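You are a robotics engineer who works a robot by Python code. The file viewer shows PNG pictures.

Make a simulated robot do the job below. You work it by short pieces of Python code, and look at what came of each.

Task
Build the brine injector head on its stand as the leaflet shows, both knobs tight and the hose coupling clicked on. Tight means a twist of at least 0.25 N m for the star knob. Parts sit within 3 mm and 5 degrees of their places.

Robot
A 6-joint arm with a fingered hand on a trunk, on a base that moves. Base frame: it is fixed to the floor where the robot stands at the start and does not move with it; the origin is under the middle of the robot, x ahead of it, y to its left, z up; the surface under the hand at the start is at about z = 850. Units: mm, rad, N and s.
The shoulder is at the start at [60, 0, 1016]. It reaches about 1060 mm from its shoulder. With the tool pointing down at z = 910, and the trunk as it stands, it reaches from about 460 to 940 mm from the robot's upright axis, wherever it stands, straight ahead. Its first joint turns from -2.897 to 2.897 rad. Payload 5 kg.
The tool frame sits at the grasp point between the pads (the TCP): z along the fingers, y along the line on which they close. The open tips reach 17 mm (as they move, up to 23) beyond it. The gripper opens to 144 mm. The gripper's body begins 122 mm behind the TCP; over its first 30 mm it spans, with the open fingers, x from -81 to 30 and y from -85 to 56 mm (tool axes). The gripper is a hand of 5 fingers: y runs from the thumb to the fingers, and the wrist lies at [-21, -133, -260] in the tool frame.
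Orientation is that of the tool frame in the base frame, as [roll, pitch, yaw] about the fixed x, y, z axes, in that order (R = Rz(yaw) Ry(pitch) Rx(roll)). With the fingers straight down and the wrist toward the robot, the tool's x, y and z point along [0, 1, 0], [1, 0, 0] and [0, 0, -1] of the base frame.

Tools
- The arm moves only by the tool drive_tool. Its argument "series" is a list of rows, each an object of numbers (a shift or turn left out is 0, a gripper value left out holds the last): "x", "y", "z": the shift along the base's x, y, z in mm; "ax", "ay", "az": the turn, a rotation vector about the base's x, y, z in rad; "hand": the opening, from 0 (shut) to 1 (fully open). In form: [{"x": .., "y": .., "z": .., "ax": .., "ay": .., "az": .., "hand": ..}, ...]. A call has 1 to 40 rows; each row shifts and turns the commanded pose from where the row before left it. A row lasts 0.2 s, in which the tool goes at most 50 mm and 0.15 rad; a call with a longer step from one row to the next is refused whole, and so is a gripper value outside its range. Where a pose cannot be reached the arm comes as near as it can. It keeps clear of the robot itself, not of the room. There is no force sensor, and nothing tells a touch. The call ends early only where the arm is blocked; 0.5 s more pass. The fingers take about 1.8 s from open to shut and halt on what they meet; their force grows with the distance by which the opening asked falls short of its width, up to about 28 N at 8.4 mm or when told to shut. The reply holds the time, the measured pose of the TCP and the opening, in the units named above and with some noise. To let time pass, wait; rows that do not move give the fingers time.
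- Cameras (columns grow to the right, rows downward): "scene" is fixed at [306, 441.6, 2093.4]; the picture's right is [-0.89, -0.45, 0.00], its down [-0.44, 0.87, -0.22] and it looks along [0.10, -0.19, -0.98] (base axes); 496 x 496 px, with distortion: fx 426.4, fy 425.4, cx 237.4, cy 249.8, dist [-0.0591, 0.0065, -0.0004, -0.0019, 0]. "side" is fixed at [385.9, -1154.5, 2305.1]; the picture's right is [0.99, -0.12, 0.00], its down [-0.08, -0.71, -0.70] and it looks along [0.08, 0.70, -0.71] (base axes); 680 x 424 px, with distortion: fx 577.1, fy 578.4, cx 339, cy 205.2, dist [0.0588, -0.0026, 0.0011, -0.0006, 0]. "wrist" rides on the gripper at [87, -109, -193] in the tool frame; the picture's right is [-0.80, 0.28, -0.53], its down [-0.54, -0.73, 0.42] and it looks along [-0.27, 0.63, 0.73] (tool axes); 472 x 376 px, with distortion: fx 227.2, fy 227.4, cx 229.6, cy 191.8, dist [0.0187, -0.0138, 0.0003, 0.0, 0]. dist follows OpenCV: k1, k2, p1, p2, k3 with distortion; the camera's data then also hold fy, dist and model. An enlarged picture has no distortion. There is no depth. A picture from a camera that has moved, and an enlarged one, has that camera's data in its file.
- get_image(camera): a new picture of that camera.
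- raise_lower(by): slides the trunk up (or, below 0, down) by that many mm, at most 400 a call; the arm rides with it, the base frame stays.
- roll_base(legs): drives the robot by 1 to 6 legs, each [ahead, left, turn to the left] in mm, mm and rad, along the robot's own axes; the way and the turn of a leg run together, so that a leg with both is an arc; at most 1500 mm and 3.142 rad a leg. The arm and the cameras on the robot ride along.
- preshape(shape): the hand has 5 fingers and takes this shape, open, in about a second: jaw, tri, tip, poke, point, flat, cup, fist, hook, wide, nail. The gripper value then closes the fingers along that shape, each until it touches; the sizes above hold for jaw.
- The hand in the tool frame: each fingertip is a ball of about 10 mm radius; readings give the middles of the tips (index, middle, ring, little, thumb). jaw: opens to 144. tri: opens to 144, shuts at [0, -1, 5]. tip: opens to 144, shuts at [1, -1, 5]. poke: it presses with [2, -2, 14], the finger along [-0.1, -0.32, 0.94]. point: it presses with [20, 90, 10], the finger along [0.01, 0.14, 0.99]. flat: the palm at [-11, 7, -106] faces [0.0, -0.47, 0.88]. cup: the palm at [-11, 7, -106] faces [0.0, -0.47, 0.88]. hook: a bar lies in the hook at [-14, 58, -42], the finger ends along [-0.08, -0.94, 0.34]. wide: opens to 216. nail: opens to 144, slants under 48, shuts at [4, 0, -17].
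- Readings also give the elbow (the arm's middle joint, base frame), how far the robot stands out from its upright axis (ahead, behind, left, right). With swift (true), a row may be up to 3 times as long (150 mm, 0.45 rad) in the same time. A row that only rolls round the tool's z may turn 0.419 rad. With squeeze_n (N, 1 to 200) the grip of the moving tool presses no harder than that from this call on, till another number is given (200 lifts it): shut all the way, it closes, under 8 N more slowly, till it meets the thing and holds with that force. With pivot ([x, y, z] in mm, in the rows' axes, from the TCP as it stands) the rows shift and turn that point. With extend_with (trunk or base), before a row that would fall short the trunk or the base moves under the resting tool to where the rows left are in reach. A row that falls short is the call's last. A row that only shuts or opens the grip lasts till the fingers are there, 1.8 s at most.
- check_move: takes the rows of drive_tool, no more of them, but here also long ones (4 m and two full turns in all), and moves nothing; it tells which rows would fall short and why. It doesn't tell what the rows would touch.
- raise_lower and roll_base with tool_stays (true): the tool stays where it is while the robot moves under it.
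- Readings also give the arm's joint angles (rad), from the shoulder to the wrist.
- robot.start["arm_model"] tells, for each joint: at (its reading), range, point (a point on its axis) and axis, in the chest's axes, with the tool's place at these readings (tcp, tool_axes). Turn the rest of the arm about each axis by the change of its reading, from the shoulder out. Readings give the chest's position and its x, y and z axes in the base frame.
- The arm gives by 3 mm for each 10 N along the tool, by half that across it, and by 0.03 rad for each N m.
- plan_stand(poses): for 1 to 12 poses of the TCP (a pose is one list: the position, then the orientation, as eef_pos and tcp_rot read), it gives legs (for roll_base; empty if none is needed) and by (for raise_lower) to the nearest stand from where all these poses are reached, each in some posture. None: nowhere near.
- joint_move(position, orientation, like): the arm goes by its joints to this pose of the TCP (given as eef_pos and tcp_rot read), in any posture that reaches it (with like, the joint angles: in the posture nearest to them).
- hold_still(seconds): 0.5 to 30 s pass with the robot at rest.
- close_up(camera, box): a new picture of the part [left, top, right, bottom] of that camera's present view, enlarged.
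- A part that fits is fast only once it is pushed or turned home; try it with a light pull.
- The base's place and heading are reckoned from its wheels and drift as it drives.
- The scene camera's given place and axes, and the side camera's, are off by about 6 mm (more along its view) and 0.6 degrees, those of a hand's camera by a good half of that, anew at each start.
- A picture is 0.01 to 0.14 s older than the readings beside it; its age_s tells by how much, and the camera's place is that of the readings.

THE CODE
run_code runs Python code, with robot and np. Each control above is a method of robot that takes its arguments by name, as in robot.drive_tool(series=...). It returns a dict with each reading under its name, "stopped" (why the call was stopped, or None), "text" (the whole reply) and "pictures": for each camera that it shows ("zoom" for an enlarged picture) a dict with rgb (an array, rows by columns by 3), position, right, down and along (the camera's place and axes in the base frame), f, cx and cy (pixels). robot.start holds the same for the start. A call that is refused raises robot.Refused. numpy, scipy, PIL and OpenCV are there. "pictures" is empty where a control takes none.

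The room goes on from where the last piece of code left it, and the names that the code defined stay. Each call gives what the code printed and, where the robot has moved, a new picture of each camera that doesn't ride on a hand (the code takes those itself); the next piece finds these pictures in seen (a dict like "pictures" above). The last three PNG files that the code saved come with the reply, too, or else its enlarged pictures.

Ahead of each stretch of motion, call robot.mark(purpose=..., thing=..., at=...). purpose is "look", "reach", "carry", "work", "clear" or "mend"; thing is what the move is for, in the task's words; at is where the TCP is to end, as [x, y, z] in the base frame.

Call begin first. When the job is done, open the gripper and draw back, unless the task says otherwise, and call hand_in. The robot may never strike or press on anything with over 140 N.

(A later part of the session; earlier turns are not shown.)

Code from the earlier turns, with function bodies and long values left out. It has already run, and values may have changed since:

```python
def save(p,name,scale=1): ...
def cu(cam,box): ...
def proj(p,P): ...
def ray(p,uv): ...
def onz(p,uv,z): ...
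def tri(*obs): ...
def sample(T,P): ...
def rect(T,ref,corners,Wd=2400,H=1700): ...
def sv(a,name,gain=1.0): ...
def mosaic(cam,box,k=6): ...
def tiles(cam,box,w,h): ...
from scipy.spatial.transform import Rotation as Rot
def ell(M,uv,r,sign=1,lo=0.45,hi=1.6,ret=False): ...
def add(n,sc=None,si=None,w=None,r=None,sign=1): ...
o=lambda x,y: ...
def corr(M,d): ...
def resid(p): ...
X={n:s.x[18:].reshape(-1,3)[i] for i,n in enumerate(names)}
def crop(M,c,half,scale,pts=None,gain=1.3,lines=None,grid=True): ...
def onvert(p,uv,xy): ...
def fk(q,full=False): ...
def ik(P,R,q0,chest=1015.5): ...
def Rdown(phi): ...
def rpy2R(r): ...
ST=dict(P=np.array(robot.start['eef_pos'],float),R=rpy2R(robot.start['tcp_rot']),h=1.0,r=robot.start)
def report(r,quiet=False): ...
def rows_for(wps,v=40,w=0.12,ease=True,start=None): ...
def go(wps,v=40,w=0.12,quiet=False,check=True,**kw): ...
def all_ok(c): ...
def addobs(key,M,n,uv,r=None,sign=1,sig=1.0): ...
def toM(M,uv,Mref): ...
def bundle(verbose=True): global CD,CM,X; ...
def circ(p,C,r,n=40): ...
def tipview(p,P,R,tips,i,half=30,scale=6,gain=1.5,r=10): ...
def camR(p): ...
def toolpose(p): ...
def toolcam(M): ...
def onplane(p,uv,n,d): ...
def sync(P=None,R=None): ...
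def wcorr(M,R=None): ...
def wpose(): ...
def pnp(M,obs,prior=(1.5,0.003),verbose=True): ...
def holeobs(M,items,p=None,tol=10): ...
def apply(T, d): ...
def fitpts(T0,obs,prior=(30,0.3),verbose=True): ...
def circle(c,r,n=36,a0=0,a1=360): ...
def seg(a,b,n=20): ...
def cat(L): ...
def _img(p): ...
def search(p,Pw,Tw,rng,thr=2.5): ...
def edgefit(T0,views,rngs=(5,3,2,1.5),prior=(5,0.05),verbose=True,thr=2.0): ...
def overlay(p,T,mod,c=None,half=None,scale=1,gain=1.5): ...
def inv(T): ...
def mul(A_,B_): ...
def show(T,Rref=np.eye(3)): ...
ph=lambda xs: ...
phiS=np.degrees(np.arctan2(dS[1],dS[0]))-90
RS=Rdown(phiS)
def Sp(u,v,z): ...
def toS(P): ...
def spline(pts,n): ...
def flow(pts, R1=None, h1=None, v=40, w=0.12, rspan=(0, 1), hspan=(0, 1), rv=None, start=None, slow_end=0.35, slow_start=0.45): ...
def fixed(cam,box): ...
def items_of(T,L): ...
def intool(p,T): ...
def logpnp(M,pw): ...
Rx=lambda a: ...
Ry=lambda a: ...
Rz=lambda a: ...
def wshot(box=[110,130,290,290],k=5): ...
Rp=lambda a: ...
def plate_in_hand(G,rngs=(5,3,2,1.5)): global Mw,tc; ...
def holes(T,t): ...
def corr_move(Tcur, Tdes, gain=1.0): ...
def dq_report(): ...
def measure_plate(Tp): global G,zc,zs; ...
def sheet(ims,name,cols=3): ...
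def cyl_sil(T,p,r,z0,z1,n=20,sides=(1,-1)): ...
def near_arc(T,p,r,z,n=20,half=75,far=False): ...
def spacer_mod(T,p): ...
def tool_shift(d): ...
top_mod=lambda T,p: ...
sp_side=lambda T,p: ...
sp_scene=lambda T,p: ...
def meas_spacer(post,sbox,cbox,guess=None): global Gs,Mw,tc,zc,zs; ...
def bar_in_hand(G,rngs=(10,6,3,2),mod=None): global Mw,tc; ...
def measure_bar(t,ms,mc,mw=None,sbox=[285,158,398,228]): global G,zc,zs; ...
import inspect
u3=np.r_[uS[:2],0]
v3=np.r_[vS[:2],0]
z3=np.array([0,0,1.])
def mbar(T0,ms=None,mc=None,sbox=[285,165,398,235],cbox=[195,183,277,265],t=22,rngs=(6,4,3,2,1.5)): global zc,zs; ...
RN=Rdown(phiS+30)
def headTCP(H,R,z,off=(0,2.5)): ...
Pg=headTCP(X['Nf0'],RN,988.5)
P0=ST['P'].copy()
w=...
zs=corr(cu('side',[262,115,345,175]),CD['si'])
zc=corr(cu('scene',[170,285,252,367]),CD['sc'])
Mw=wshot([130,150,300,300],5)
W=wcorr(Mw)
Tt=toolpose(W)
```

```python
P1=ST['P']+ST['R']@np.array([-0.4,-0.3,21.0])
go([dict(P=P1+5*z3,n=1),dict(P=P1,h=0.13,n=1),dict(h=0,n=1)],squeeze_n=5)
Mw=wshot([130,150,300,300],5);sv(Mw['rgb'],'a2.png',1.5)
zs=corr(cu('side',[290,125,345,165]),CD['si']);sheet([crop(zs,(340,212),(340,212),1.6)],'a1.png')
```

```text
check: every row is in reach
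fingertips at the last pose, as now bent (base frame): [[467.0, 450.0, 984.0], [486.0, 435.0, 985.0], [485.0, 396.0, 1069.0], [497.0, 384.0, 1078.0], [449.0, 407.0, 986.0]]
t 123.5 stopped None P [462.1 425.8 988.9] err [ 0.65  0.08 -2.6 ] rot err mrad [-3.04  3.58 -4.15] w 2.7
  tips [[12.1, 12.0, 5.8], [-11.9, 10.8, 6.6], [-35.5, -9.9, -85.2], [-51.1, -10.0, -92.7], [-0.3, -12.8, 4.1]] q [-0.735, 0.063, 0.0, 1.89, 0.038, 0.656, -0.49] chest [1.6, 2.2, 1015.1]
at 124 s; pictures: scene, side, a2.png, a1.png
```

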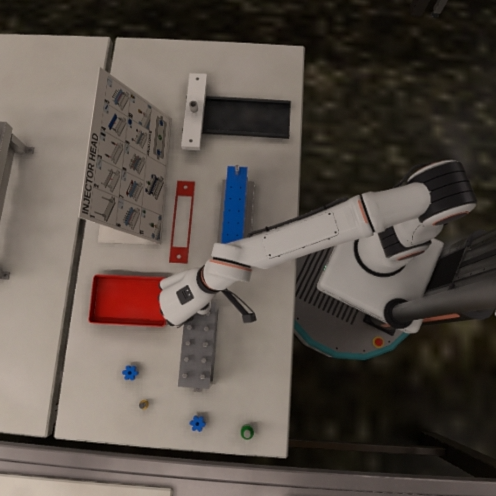

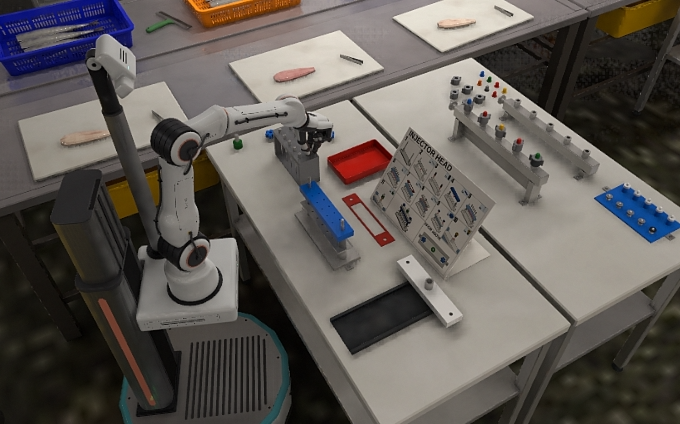

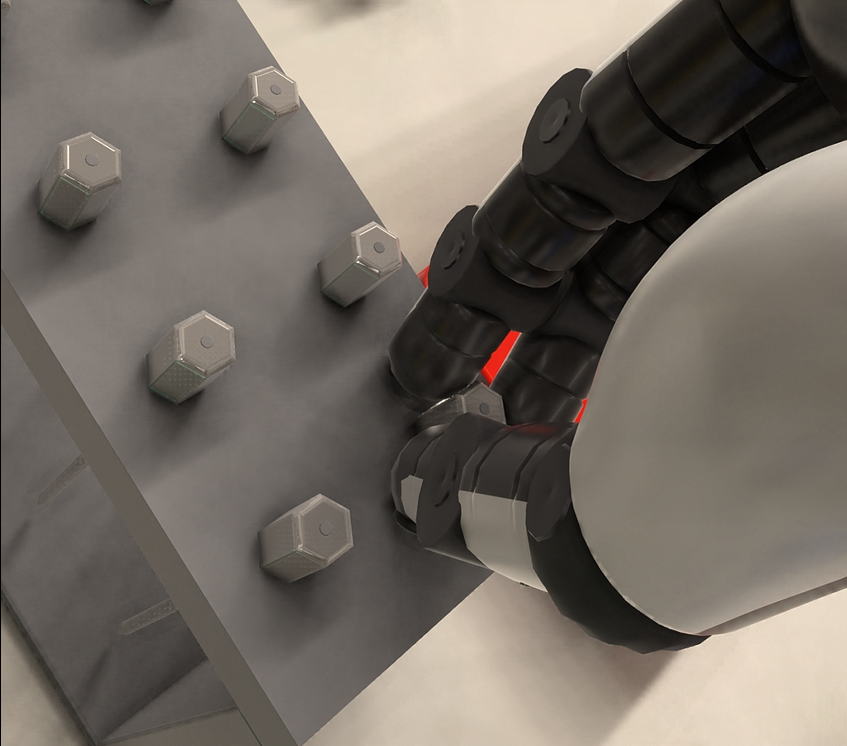

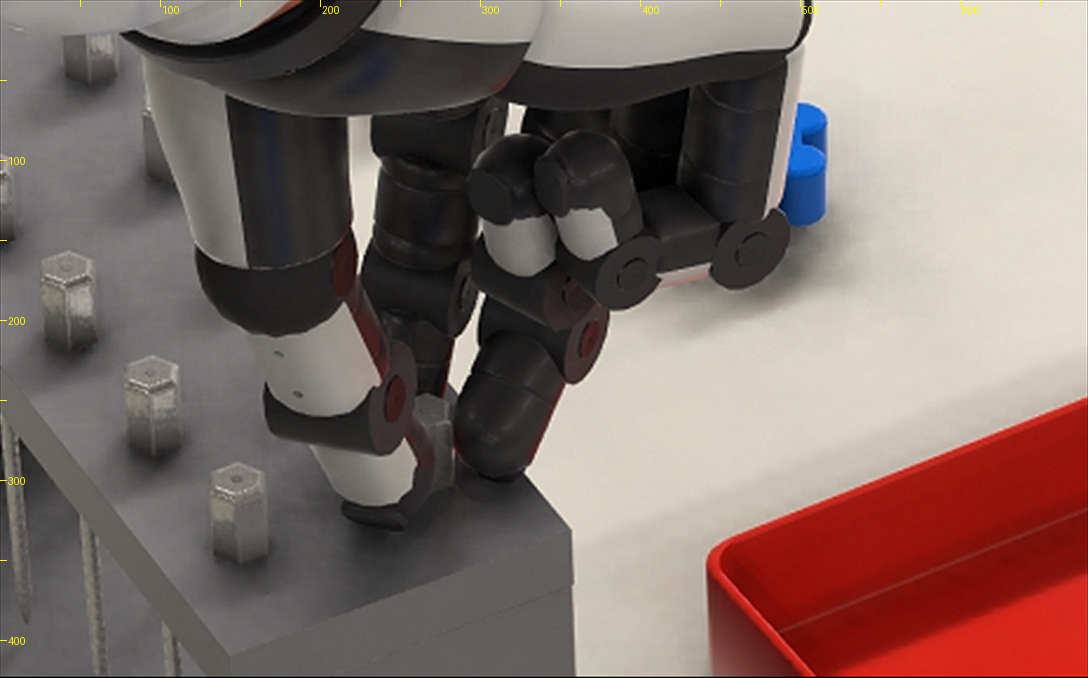

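```python
NH=[(u,v) for v in (13,-13) for u in (-68,-34,0,34,68)]
bar_full=cat([circle((u,v,0),2.05,12) for u,v in NH]+[seg((-130,28,0),(130,28,0),50),seg((-130,-28,0),(130,-28,0),50),seg((-130,-28,0),(-130,28,0),14),seg((130,-28,0),(130,28,0),14)])
bar_c2=cat([circle((u,v,0),2.05,12) for u,v in NH if u<=34]+[seg((-130,28,0),(50,28,0),40),seg((-130,-28,0),(50,-28,0),40),seg((-130,-28,0),(-130,28,0),14)])
zs=fixed('side',[292,175,362,245]);zc=fixed('scene',[205,160,270,255])
TBar=edgefit((Sp(0.6,0.4,991.1),RS),[(zs,bar_full),(zc,bar_c2)],rngs=(4,3,2,1.5),prior=(3,0.05),thr=1.5);print(show(TBar,RS));holes(TBar,0)
sheet([overlay(zs,TBar,bar_full,scale=2.2),overlay(zc,TBar,bar_c2,scale=2.2)],'a1.png',3)
robot.mark(purpose='carry',thing='needle',at=list(Sp(-68,13,1008)))
P0=ST['P'].copy()
go([dict(P=P0+[0,0,5],n=1),dict(P=P0+[0,0,18],n=1),dict(P=P0+[0,0,128],n=4),dict(P=P0+[0,0,140],n=1)],squeeze_n=5)
Mw=wshot([110,170,270,310],5);sv(Mw['rgb'],'a2.png',1.5)
zs=fixed('side',[290,85,345,165]);sheet([crop(zs,np.array(zs['rgb'].shape[1::-1])/2,np.array(zs['rgb'].shape[1::-1])/2,2,gain=1.3)],'a3.png')
```

```text
edgefit n [(248, 248), (189, 190)] med 0.25 d [-0.25  0.17 -0.2  -1.06  2.15  2.76] sd [0.03 0.04 0.05 0.96 2.   0.43]
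P [486.26 135.28 990.9 ] rot(deg) [ 0.14 -0.01 -0.16]
hole 110 bottom in S [  1.02  -0.07 -46.05]
hole -110 bottom in S [  0.69   0.53 -46.01]
check: every row is in reach
fingertips at the last pose, as now bent (base frame): [[461.0, 442.0, 1124.0], [479.0, 426.0, 1124.0], [485.0, 396.0, 1215.0], [498.0, 386.0, 1223.0], [455.0, 415.0, 1126.0]]
t 125.4 stopped None P [ 464.4  424.  1129.8] err [ 2.95 -1.72 -1.7 ] rot err mrad [-3.04  3.58 -4.15] w 3.3
  tips [[11.9, 11.8, 4.9], [-12.8, 11.1, 5.3], [-35.0, -7.4, -90.2], [-51.9, -9.1, -97.7], [0.8, -12.1, 4.2]] q [-0.73, 0.019, 0.0, 1.59, -0.14, 1.058, -0.524] chest [1.6, 2.2, 1015.0]
at 125 s; pictures: scene, side, a1.png, a2.png, a3.png
```

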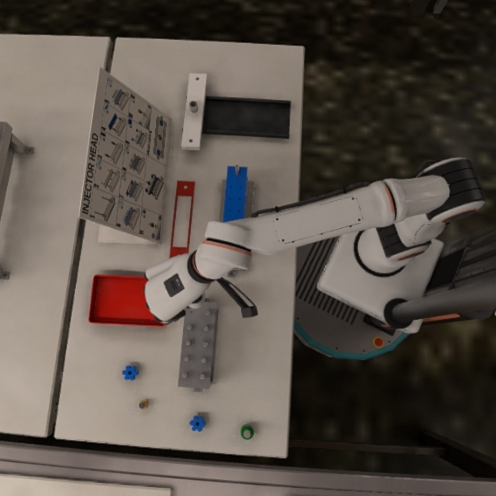

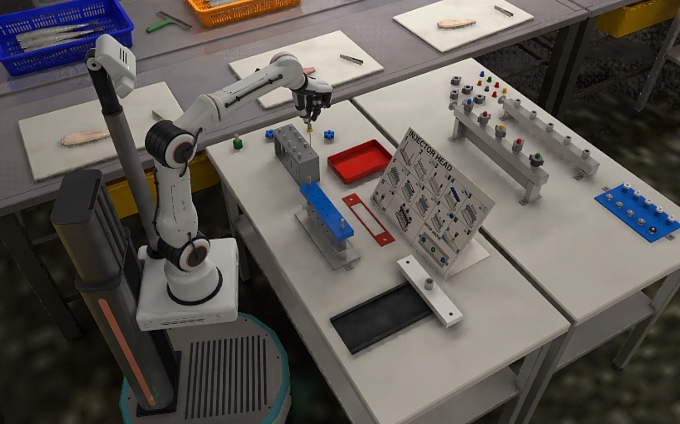

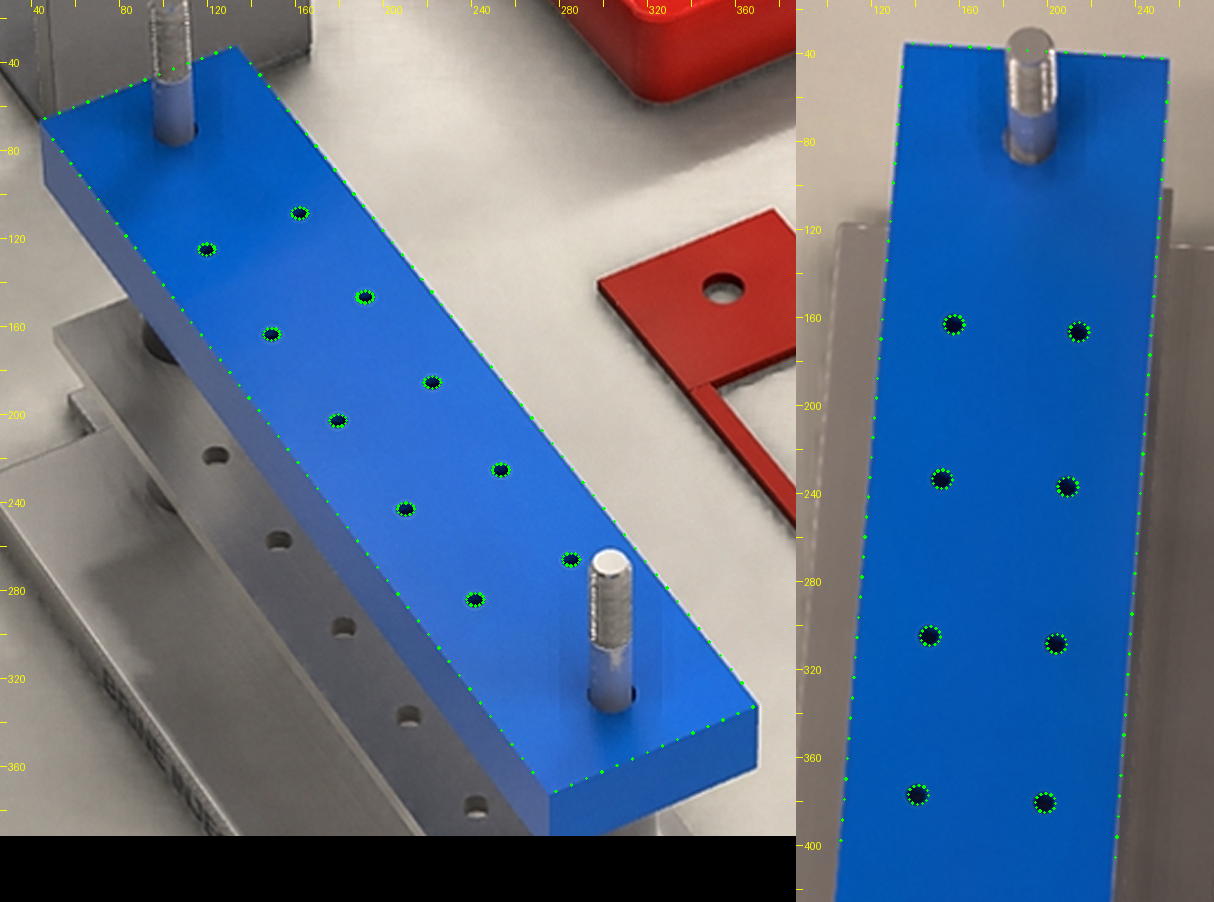

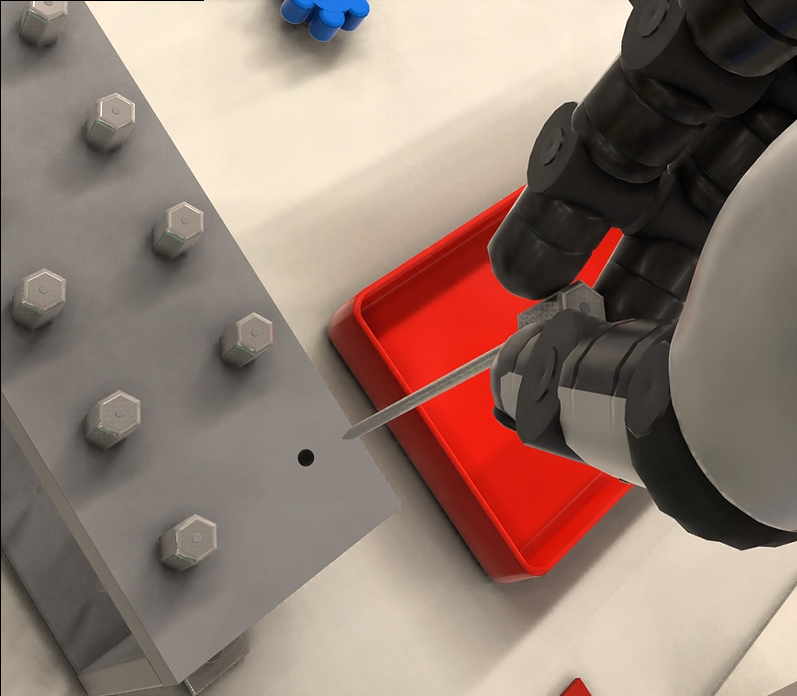

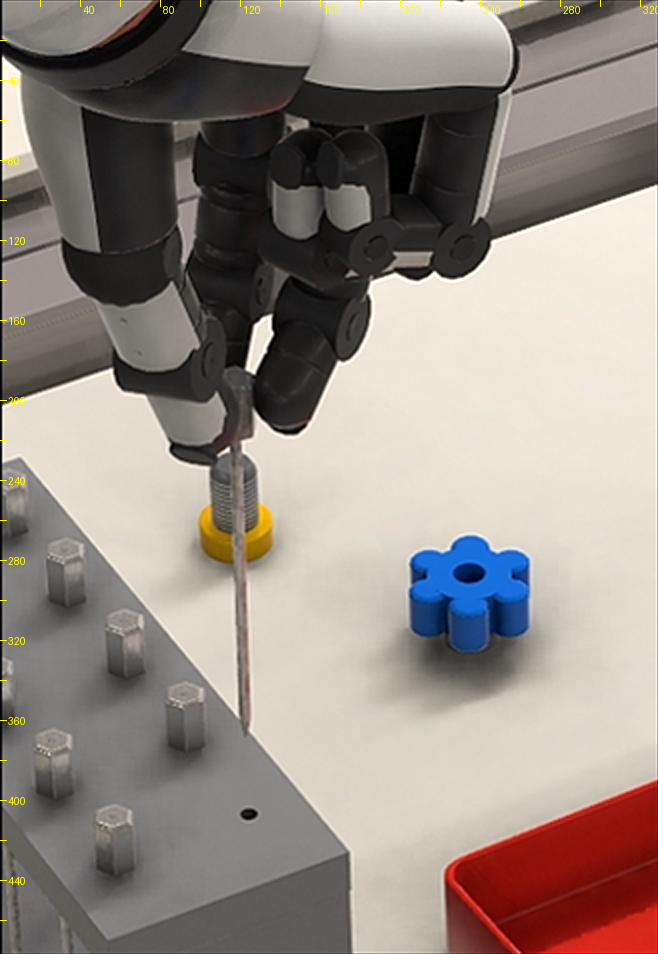

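```python
W=wcorr(Mw);Tt=toolpose(W)
tipw,e=tri((W,(343,439)),(zs,(122.5,368)));print(tipw,e,Tt[1].T@(tipw-Tt[0]))
hw,e=tri((W,(583,297)),(zs,(118.5,188.5)));print(hw,e,Tt[1].T@(hw-Tt[0]),np.linalg.norm(hw-tipw))
print(onz(W,(306,457.5),973.1),onz(zs,(124.5,407),973.1),X['Nf0'])
sheet([crop(Mw,(365,428),40,8),crop(Mw,(570,305),40,8),crop(zs,(122,350),30,10)],'a1.png')
```

```text
[ 462.59  426.09 1004.45] [0.14896500515809313, 0.14896500515801972] [  2.45   1.1  126.08]
[ 465.99  428.79 1132.08] [0.03364181442617229, 0.03364181442626392] [ 1.41  4.67 -1.57] 127.70128607863292
[462.74 426.68 973.1 ] [462.75 427.97 973.1 ] [462.83 428.19 989.12]
at 125 s; pictures: a1.png
```

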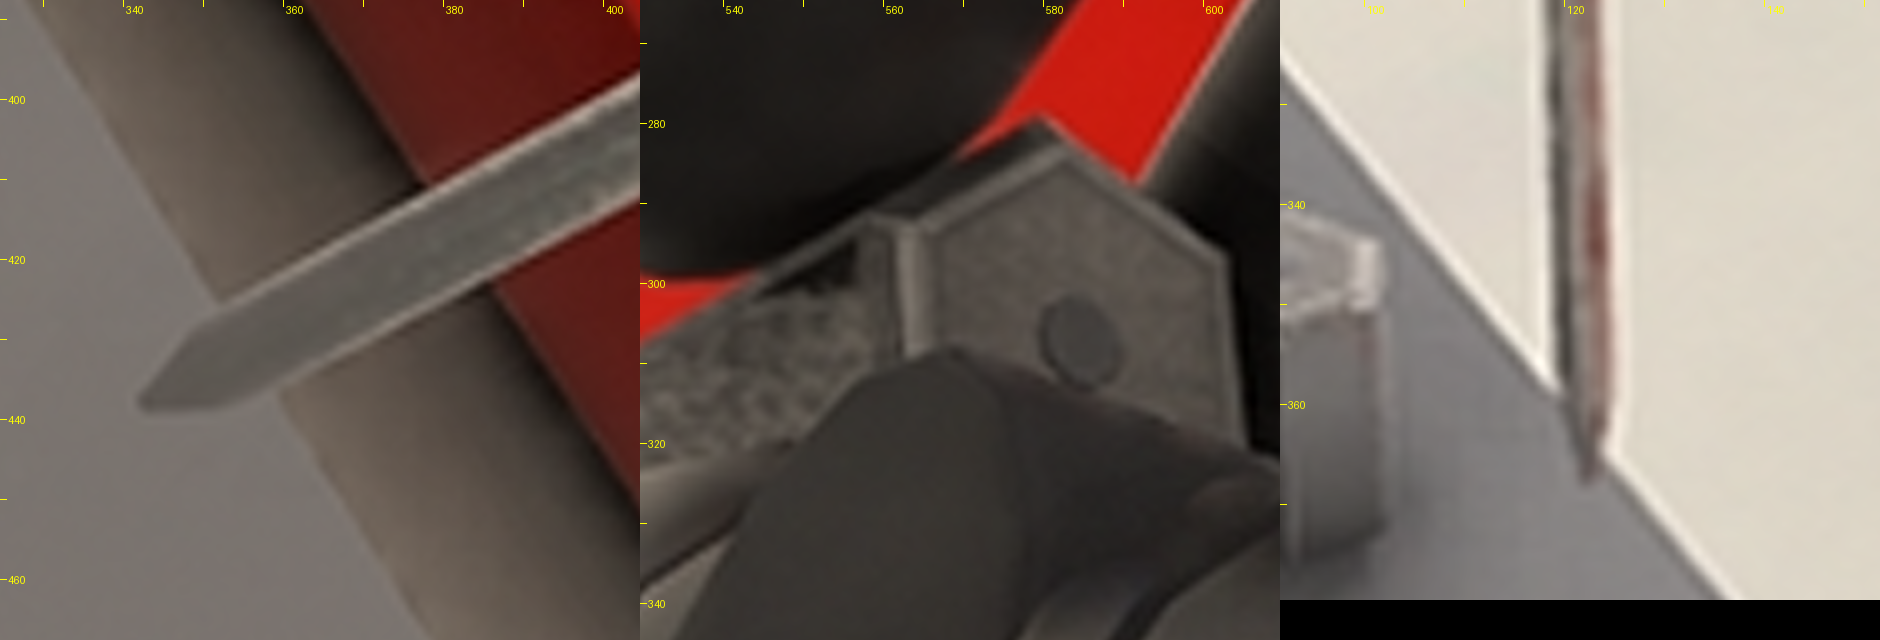

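```python
LN=128.0;RNd=1.6;LC=6.5
def ndl_mod(T,p):
    # frame: origin at the tip, z down; shaft silhouettes and cone
    c=T[1].T@(p['position']-T[0]);a=np.arctan2(c[1],c[0]);L=[]
    wrist=np.linalg.norm(c)<700
    for s in (1,-1):
        e=np.array([np.cos(a+s*np.pi/2),np.sin(a+s*np.pi/2),0]);zz=np.array([0,0,1.])
        L.append(seg(e*RNd-zz*(LN-(52 if wrist else 26)),e*RNd-zz*(LC+1),45))
        L.append(seg(e*RNd-zz*LC,e*0.3,8 if wrist else 5))
    if wrist: L.append(circle((0,0,-LN),1.15,14))
    return cat(L)
def frame_from(tip,head,R0):
    z=(tip-head)/np.linalg.norm(tip-head);x=R0[:,0]-z*(z@R0[:,0]);x/=np.linalg.norm(x);return (tip,np.c_[x,np.cross(z,x),z])
hw,e=tri((W,(584.7,307.5)),(zs,(118.5,189.5)));print(hw,e,Tt[1].T@(hw-Tt[0]),np.linalg.norm(hw-tipw))
Tn=frame_from(tipw,hw,RS)
for RNd in (1.5,1.6,1.75):
    T1=edgefit(Tn,[(W,ndl_mod),(zs,ndl_mod)],rngs=(3,2,1.5),prior=[3,3,3,.03,.03,1e-4],thr=1.0)
RNd=1.6
T1=edgefit(Tn,[(W,ndl_mod),(zs,ndl_mod)],rngs=(3,2,1.5),prior=[3,3,3,.03,.03,1e-4],thr=1.0)
print(show(T1,RS),Tt[1].T@(T1[0]-Tt[0]),Tt[1].T@(T1[0]-LN*T1[1][:,2]-Tt[0]))
sheet([overlay(W,T1,ndl_mod,scale=4),overlay(zs,T1,ndl_mod,scale=4)],'a1.png')
```

```text
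[ 465.63  426.6  1132.73] [0.36336430728429336, 0.3633643072841824] [ 0.37  2.71 -2.21] 128.31114358472308
edgefit n [(120, 120), (100, 100)] med 0.21 d [-0.12 -0.02  0.7   3.22 -3.3   0.  ] sd [0.08 0.04 0.16 0.73 1.25 0.1 ]
edgefit n [(120, 120), (100, 100)] med 0.22 d [-0.07 -0.03  0.82  1.77 -4.77  0.  ] sd [0.07 0.04 0.17 0.71 1.2  0.1 ]
edgefit n [(120, 120), (100, 100)] med 0.2 d [-0.12  0.23  0.48  2.73 -4.16 -0.  ] sd [0.06 0.04 0.15 0.65 1.01 0.1 ]
edgefit n [(120, 120), (100, 100)] med 0.22 d [-0.07 -0.03  0.82  1.77 -4.77  0.  ] sd [0.07 0.04 0.17 0.71 1.2  0.1 ]
P [ 462.52  426.06 1005.28] rot(deg) [1.05 0.3  0.  ] [  2.49   1.03 125.25] [ 0.75  2.08 -2.73]
at 125 s; pictures: a1.png
```

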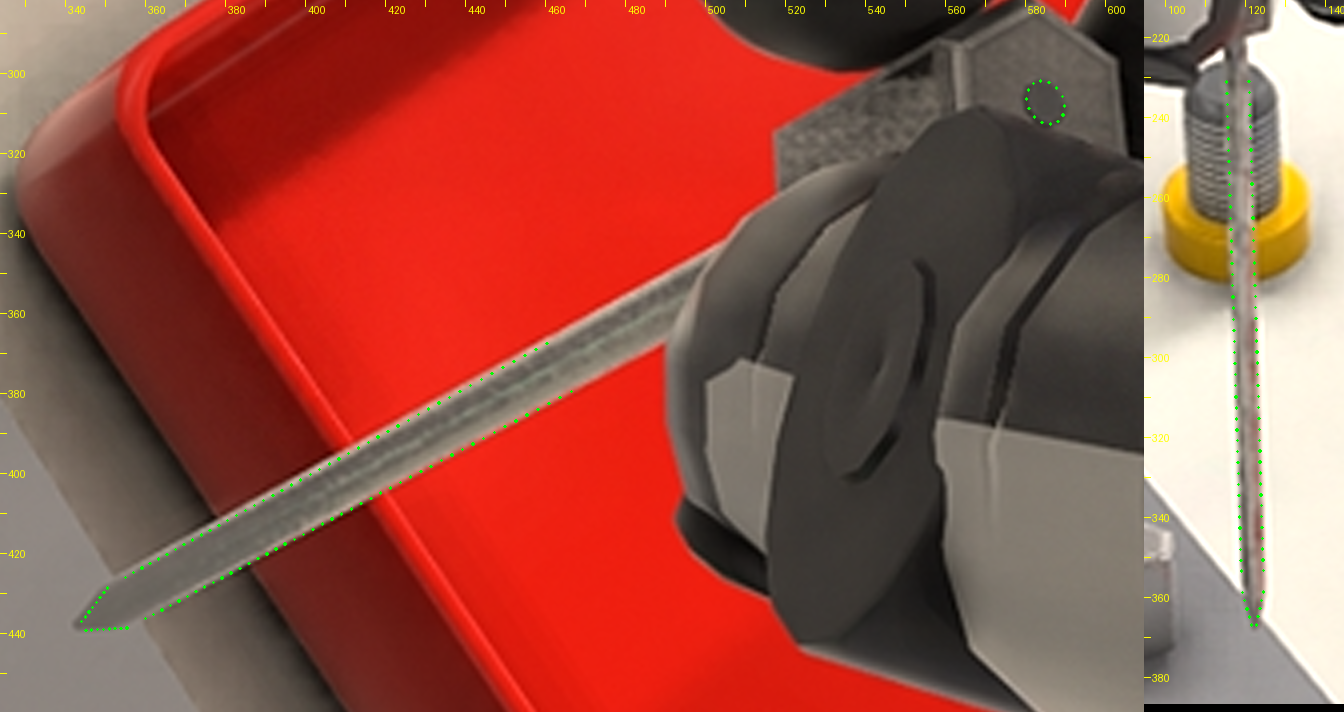

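```python
RNd=1.68
def holeP(i): return TBar[0]+TBar[1]@np.array([NH[i][0],NH[i][1],0.])
Gn=mul(inv(Tt),T1)
offA=Tt[0]-ST['P'];print('off',offA,Rot.from_matrix(Tt[1]@ST['R'].T).as_rotvec()*1e3)
def upright(T):
    zz=T[1][:,2];a=np.cross(zz,[0,0,-1.]);return Rot.from_rotvec(a).as_matrix()
Rd=upright(T1);R1=Rd@ST['R']
tip2cmd=Rd@(ST['P']-T1[0])
Ph=holeP(0)+[0,0,9]+tip2cmd
w=flow([Sp(200,78,1022)+tip2cmd,Sp(105,55,1026)+tip2cmd,Sp(-20,24,1020)+tip2cmd,holeP(0)+[0,0,17]+tip2cmd,Ph],R1,v=40,rspan=(0.1,0.8))
go(w,squeeze_n=5)
def camfit(W,T,mod,rngs=(10,6,3,2),prior=(1.5,0.004),verbose=False):
    # correct a hand camera by a part whose pose T is known
    T2=edgefit(T,[(W,mod)],rngs=rngs,prior=prior,thr=1.5,verbose=verbose)
    D=mul(T,inv(T2));N=dict(W);N['position']=D[0]+D[1]@W['position']
    for k in ('right','down','along'): N[k]=D[1]@W[k]
    return N
def ndl_meas(i,Gn,pic=True):
    global W,zs,Tt,Mw
    Mw=wshot([110,160,260,320],5);W0=wcorr(Mw);Tt0=toolpose(W0)
    mod=cat([circle((u,v,0),2.05,12) for k,(u,v) in enumerate(NH) if k>=i and u>=NH[i][0]]+[seg((NH[i][0]-25,-28,0),(130,-28,0),60),seg((NH[i][0]+10,28,0),(130,28,0),40),seg((130,-28,0),(130,28,0),14)])
    W=camfit(W0,TBar,mod,verbose=True);Tt=toolpose(W)
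    Tn=mul(Tt,Gn)
    ref=robot.get_image(camera='side')['pictures']['side'];uv=proj(ref,np.array([Tn[0]-[0,0,25],Tn[0]+[0,0,135]]))
    c=uv.mean(0);zs=corr(cu('side',[int(c[0]-56),int(c[1]-35),int(c[0]+57),int(c[1]+35)]),CD['si'])
    T1=edgefit(Tn,[(W,ndl_mod),(zs,ndl_mod)],rngs=(7,4,3,2,1.5),prior=[3,3,3,.03,.03,1e-4],thr=1.0)
    d=toS(T1[0])-toS(holeP(i));zz=T1[1][:,2]
    print('tip-hole uvz',d.round(2),'tilt u,v deg',np.degrees([zz@u3,zz@v3]).round(2),'tool-cmd',(Tt[0]-ST['P']).round(2),'G',mul(inv(Tt),T1)[0].round(2))
    if pic:
        hp=[circle(holeP(i),2.05,16)[0]]
        def ov(p,sc,half):
            Pm,_=ndl_mod(T1,p);return crop(p,proj(p,T1[0]+[0,0,half[2]])[0],half[:2],sc,pts=np.vstack([proj(p,T1[0]+Pm@T1[1].T),proj(p,hp[0])]),gain=1.5)
        sheet([ov(W,3,(150,110,45)),ov(zs,3,(70,110,50))],'a1.png')
    return T1
T1=ndl_meas(0,Gn)
```

```text
off [ 2.8  -1.51 -0.96] [-3.96  3.12 -4.44]
check: every row is in reach
fingertips at the last pose, as now bent (base frame): [[521.0, 93.0, 1120.0], [540.0, 77.0, 1119.0], [545.0, 49.0, 1215.0], [557.0, 37.0, 1223.0], [515.0, 67.0, 1121.0]]
t 128.1 stopped None P [ 523.4   77.8 1123.7] err [ 2.16  0.71 -2.35] rot err mrad [ 1.76  3.3  -0.07] w 3.6
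  tips [[11.9, 11.8, 4.9], [-12.8, 11.1, 5.3], [-35.0, -7.4, -90.2], [-51.9, -9.1, -97.7], [0.8, -12.1, 4.2]] q [0.108, -0.154, 0.0, 1.791, 0.195, 1.401, -1.569] chest [0.5, -0.3, 1015.2]
edgefit n [(194, 234)] med 0.2 d [-0.39 -0.17  0.79 -1.22  1.28  0.13] sd [0.06 0.06 0.2  2.35 1.79 0.92]
edgefit n [(119, 120), (100, 100)] med 0.29 d [ 0.3  -0.21 -0.94 -5.48  1.95 -0.  ] sd [0.08 0.05 0.17 0.87 1.23 0.1 ]
tip-hole uvz [3.97 0.36 7.43] tilt u,v deg [ 0.   -0.01] tool-cmd [ 1.11  1.82 -1.56] G [  2.13   1.03 126.2 ]
at 128 s; pictures: scene, side, a1.png
```

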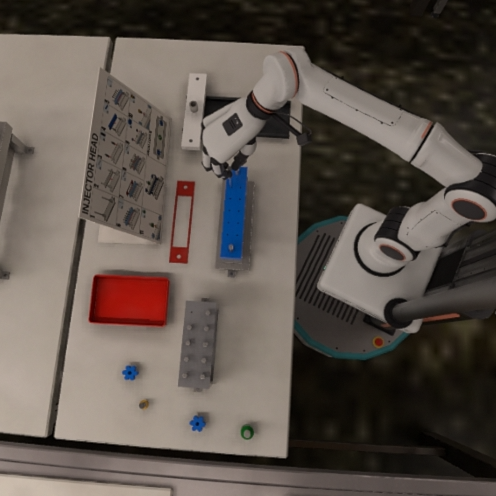

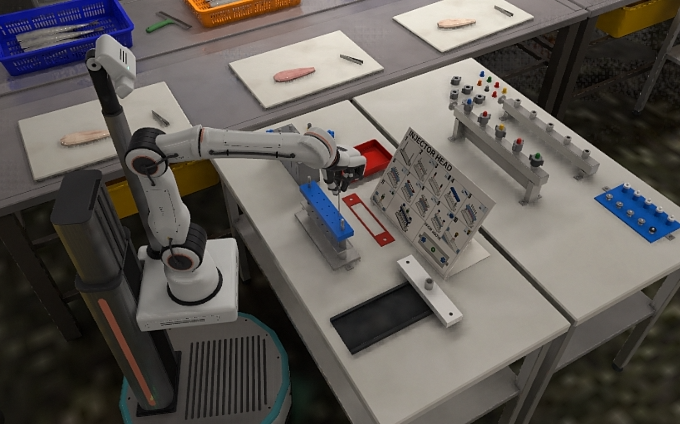

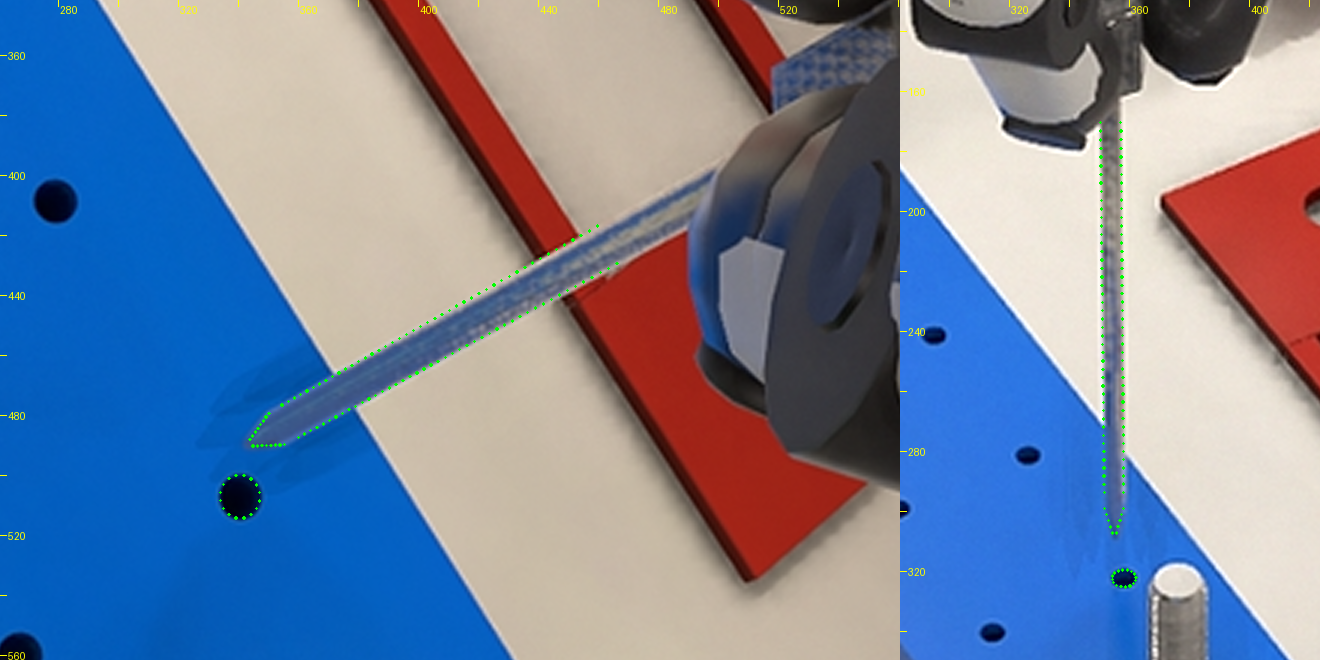

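```python
def ndl_corr(i,T1,hz,gain=0.9,n=2,rot=0.0):
    d=holeP(i)-T1[0];d[:2]*=gain;d[2]+=hz
    Rd=Rot.from_rotvec(rot*Rot.from_matrix(upright(T1)).as_rotvec()).as_matrix()
    return dict(P=T1[0]+d+Rd@(ST['P']-T1[0]),R=Rd@ST['R'],n=n)
Gn=mul(inv(Tt),T1)
go([ndl_corr(0,T1,2.5)],squeeze_n=5)
T1=ndl_meas(0,Gn)
```

```text
check: every row is in reach
fingertips at the last pose, as now bent (base frame): [[522.0, 90.0, 1115.0], [541.0, 74.0, 1114.0], [546.0, 46.0, 1210.0], [558.0, 34.0, 1218.0], [516.0, 64.0, 1116.0]]
t 129.0 stopped None P [ 524.1   73.2 1121. ] err [ 1.78 -0.46 -0.13] rot err mrad [-1.04  2.92 -0.1 ] w 3.6
  tips [[11.9, 11.8, 4.9], [-12.8, 11.1, 5.3], [-35.0, -7.4, -90.2], [-51.9, -9.1, -97.7], [0.8, -12.1, 4.2]] q [0.117, -0.148, 0.0, 1.794, 0.199, 1.398, -1.581] chest [0.6, -0.4, 1015.2]
edgefit n [(188, 234)] med 0.18 d [ 0.26 -0.09  0.21  0.41  0.21  1.  ] sd [0.06 0.06 0.19 2.24 1.74 0.89]
edgefit n [(120, 120), (100, 100)] med 0.25 d [-0.14 -0.11  0.38  0.01 -0.69 -0.  ] sd [0.07 0.05 0.15 0.79 1.09 0.1 ]
tip-hole uvz [-1.33 -0.23  3.94] tilt u,v deg [-0.18  0.  ] tool-cmd [ 1.57  0.6  -0.48] G [  2.17   0.86 125.82]
at 129 s; pictures: scene, side, a1.png
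```

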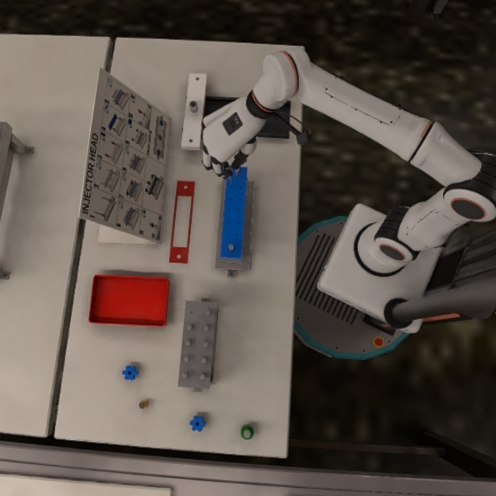

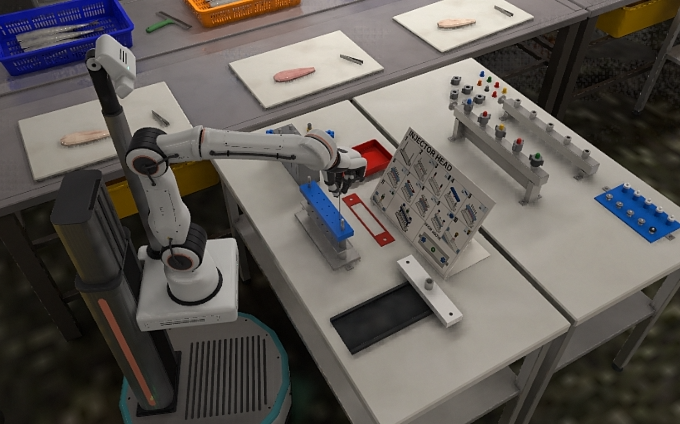

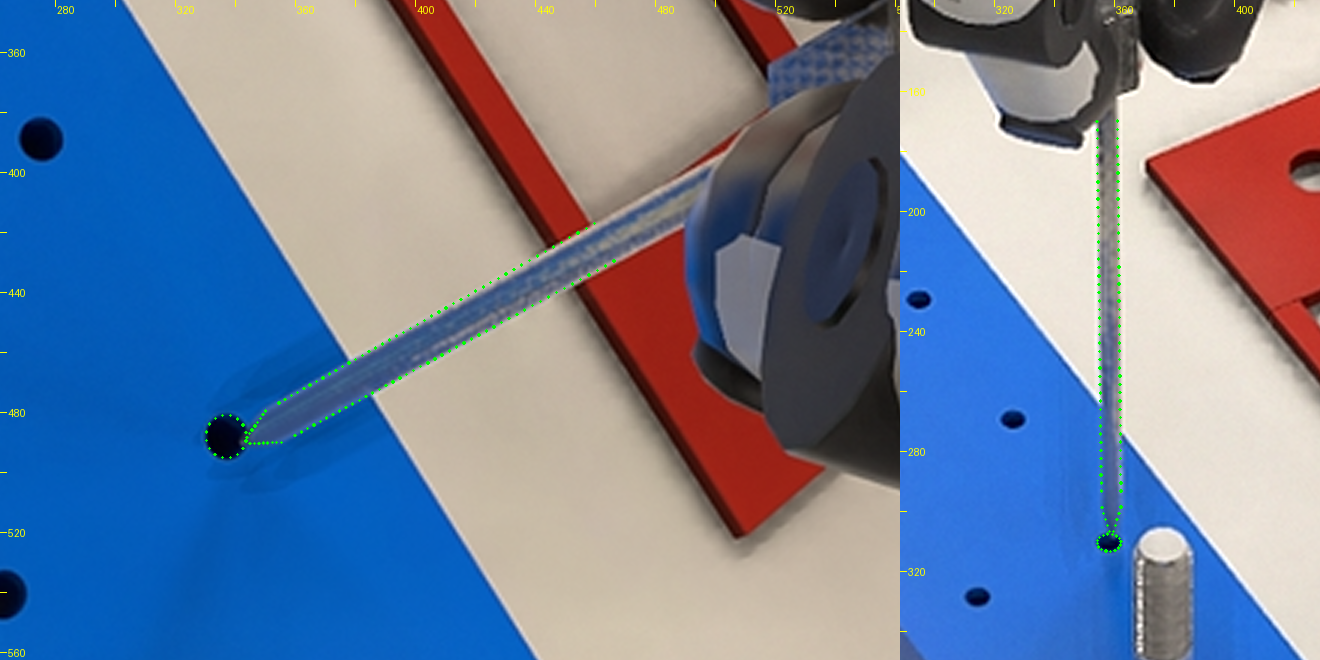

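```python
Gn=mul(inv(Tt),T1)
a=ndl_corr(0,T1,1.5,gain=0.65,n=1)
go([a,dict(P=a['P']-6*z3,n=2)],squeeze_n=5)
T1=ndl_meas(0,Gn)
```

```text
check: every row is in reach
fingertips at the last pose, as now bent (base frame): [[522.0, 91.0, 1107.0], [541.0, 75.0, 1106.0], [546.0, 47.0, 1202.0], [558.0, 35.0, 1210.0], [516.0, 65.0, 1107.0]]
t 129.8 stopped None P [ 523.8   74.7 1113.3] err [1.67 0.18 0.62] rot err mrad [ 0.74  0.31 -3.06] w 3.1
  tips [[13.2, 11.8, 5.3], [-12.8, 10.4, 4.7], [-34.6, -6.8, -90.2], [-51.6, -7.4, -99.5], [0.6, -10.6, 3.5]] q [0.117, -0.152, 0.0, 1.815, 0.211, 1.379, -1.585] chest [0.3, -0.4, 1015.2]
edgefit n [(191, 234)] med 0.19 d [ 0.9  -0.56 -0.72  0.67  2.57 -1.4 ] sd [0.07 0.06 0.21 2.32 1.81 0.92]
edgefit n [(113, 120), (98, 100)] med 0.34 d [  0.55  -1.07   1.07 -15.37  -5.15  -0.  ] sd [0.06 0.05 0.15 0.82 1.01 0.1 ]
tip-hole uvz [-1.94 -0.61 -1.55] tilt u,v deg [-1.19  0.13] tool-cmd [0.63 0.11 1.39] G [  1.06   0.36 124.77]
at 130 s; pictures: scene, side, a1.png
```

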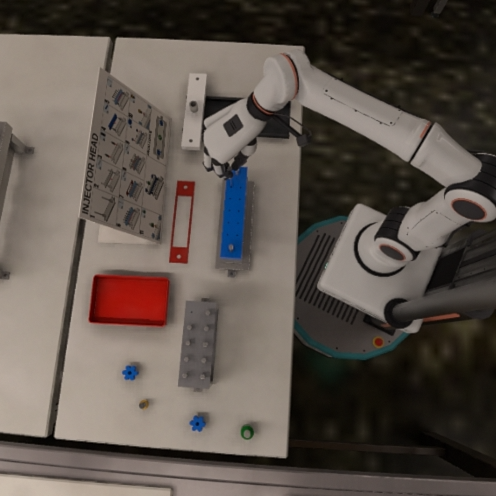

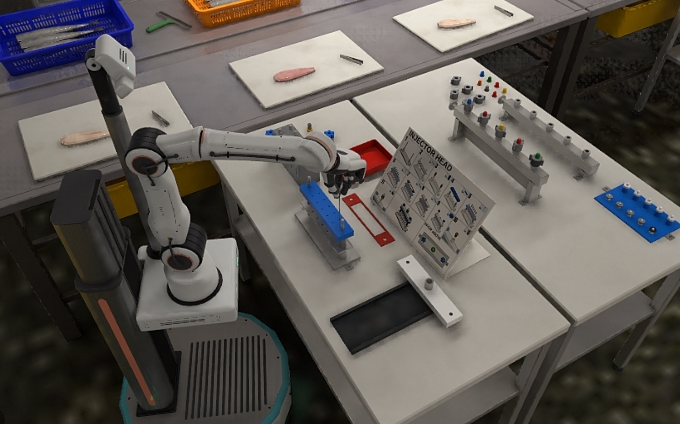

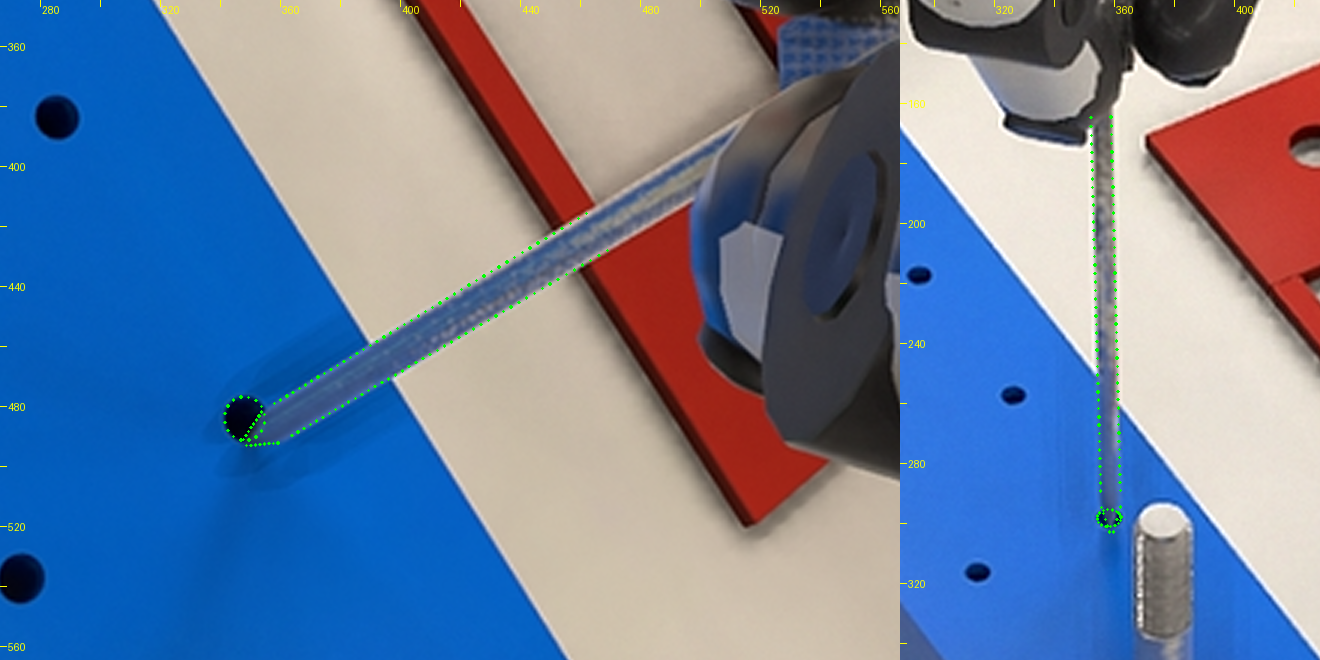

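```python
c=proj(W,holeP(0))[0];c2=proj(zs,holeP(0))[0]
sheet([crop(W,c+[8,0],30,12,gain=2.2),crop(zs,c2-[0,8],24,15,gain=1.6)],'a1.png')
sv(Mw['rgb'],'a2.png',1.5)
```

```text
at 130 s; pictures: a1.png, a2.png
```

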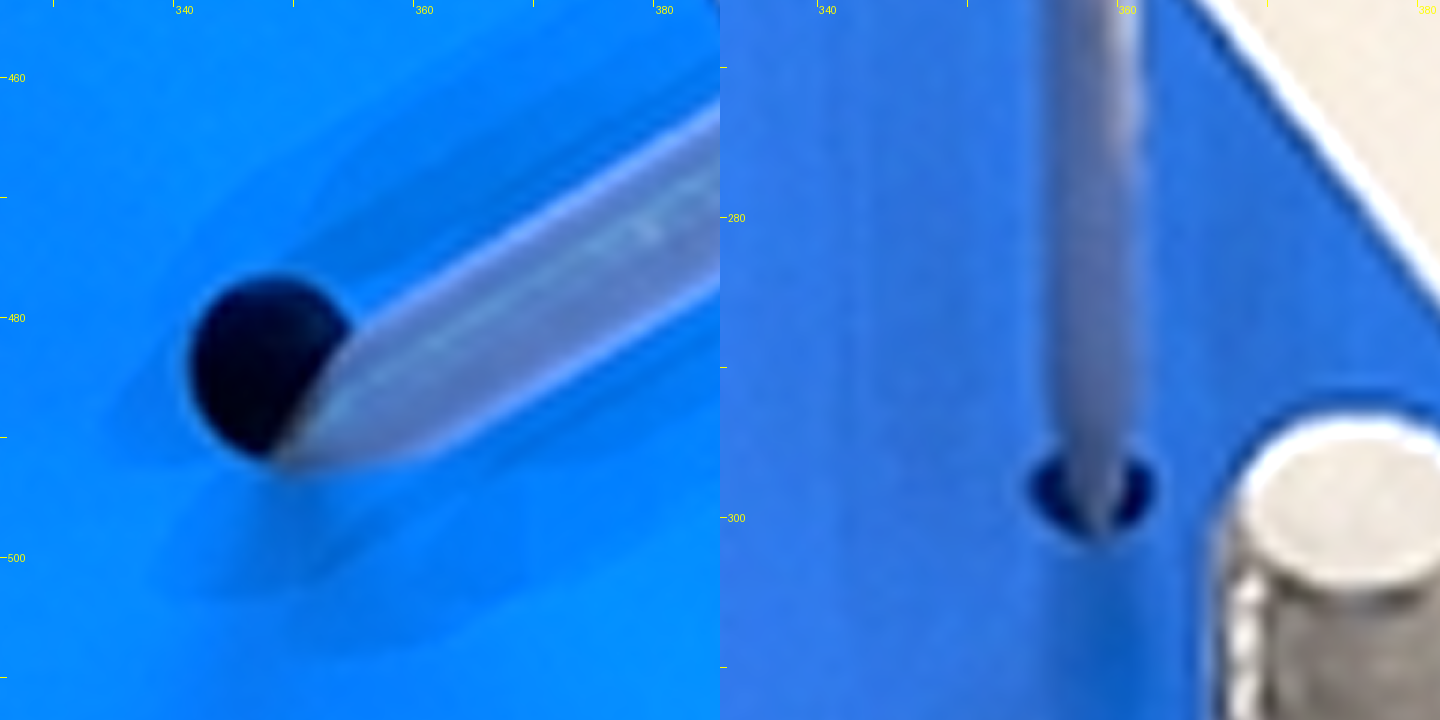

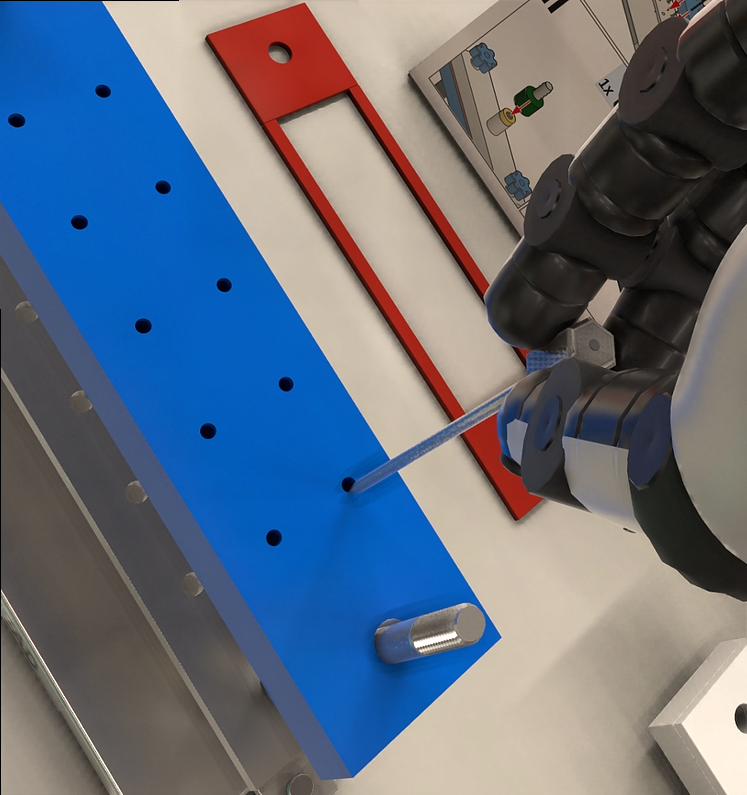

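```python
robot.mark(purpose='mend',thing='needle',at=list(ST['P']))
Gn=mul(inv(Tt),(T1[0]+[0,0,1.5],T1[1]))
P0=ST['P'].copy()
go([dict(P=P0+3.5*z3+0.4*u3,n=1),dict(P=P0+4.5*z3+1.2*u3+0.4*v3,n=1)],squeeze_n=5)
T1=ndl_meas(0,Gn)
c=proj(W,holeP(0))[0];c2=proj(zs,holeP(0))[0]
sheet([crop(W,c+[8,0],30,10,gain=2.2),crop(zs,c2-[0,8],24,12,gain=1.6)],'a2.png')
```

```text
check: every row is in reach
fingertips at the last pose, as now bent (base frame): [[521.0, 92.0, 1110.0], [540.0, 75.0, 1111.0], [546.0, 48.0, 1207.0], [558.0, 37.0, 1216.0], [517.0, 66.0, 1112.0]]
t 130.7 stopped None P [ 524.    73.9 1117.5] err [ 1.97 -1.88  0.32] rot err mrad [-2.62  4.14 -3.12] w 2.6
  tips [[13.2, 11.8, 5.3], [-12.9, 9.0, 4.0], [-34.6, -6.8, -90.2], [-51.6, -7.4, -99.5], [0.6, -10.6, 3.5]] q [0.115, -0.152, 0.0, 1.806, 0.204, 1.388, -1.581] chest [0.5, -0.4, 1015.1]
edgefit n [(191, 234)] med 0.21 d [-0.78 -1.05  0.14 -0.17 -0.09  0.32] sd [0.06 0.06 0.19 2.23 1.71 0.88]
edgefit n [(84, 120), (100, 100)] med 0.17 d [  2.2    0.36  -3.28 -17.58 -21.79   0.  ] sd [0.06 0.05 0.16 0.98 1.02 0.1 ]
tip-hole uvz [-1.96  1.55 -0.75] tilt u,v deg [-2.57  0.68] tool-cmd [ 0.98 -0.57 -0.52] G [ -0.45   1.96 126.58]
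at 131 s; pictures: scene, side, a1.png, a2.png
```

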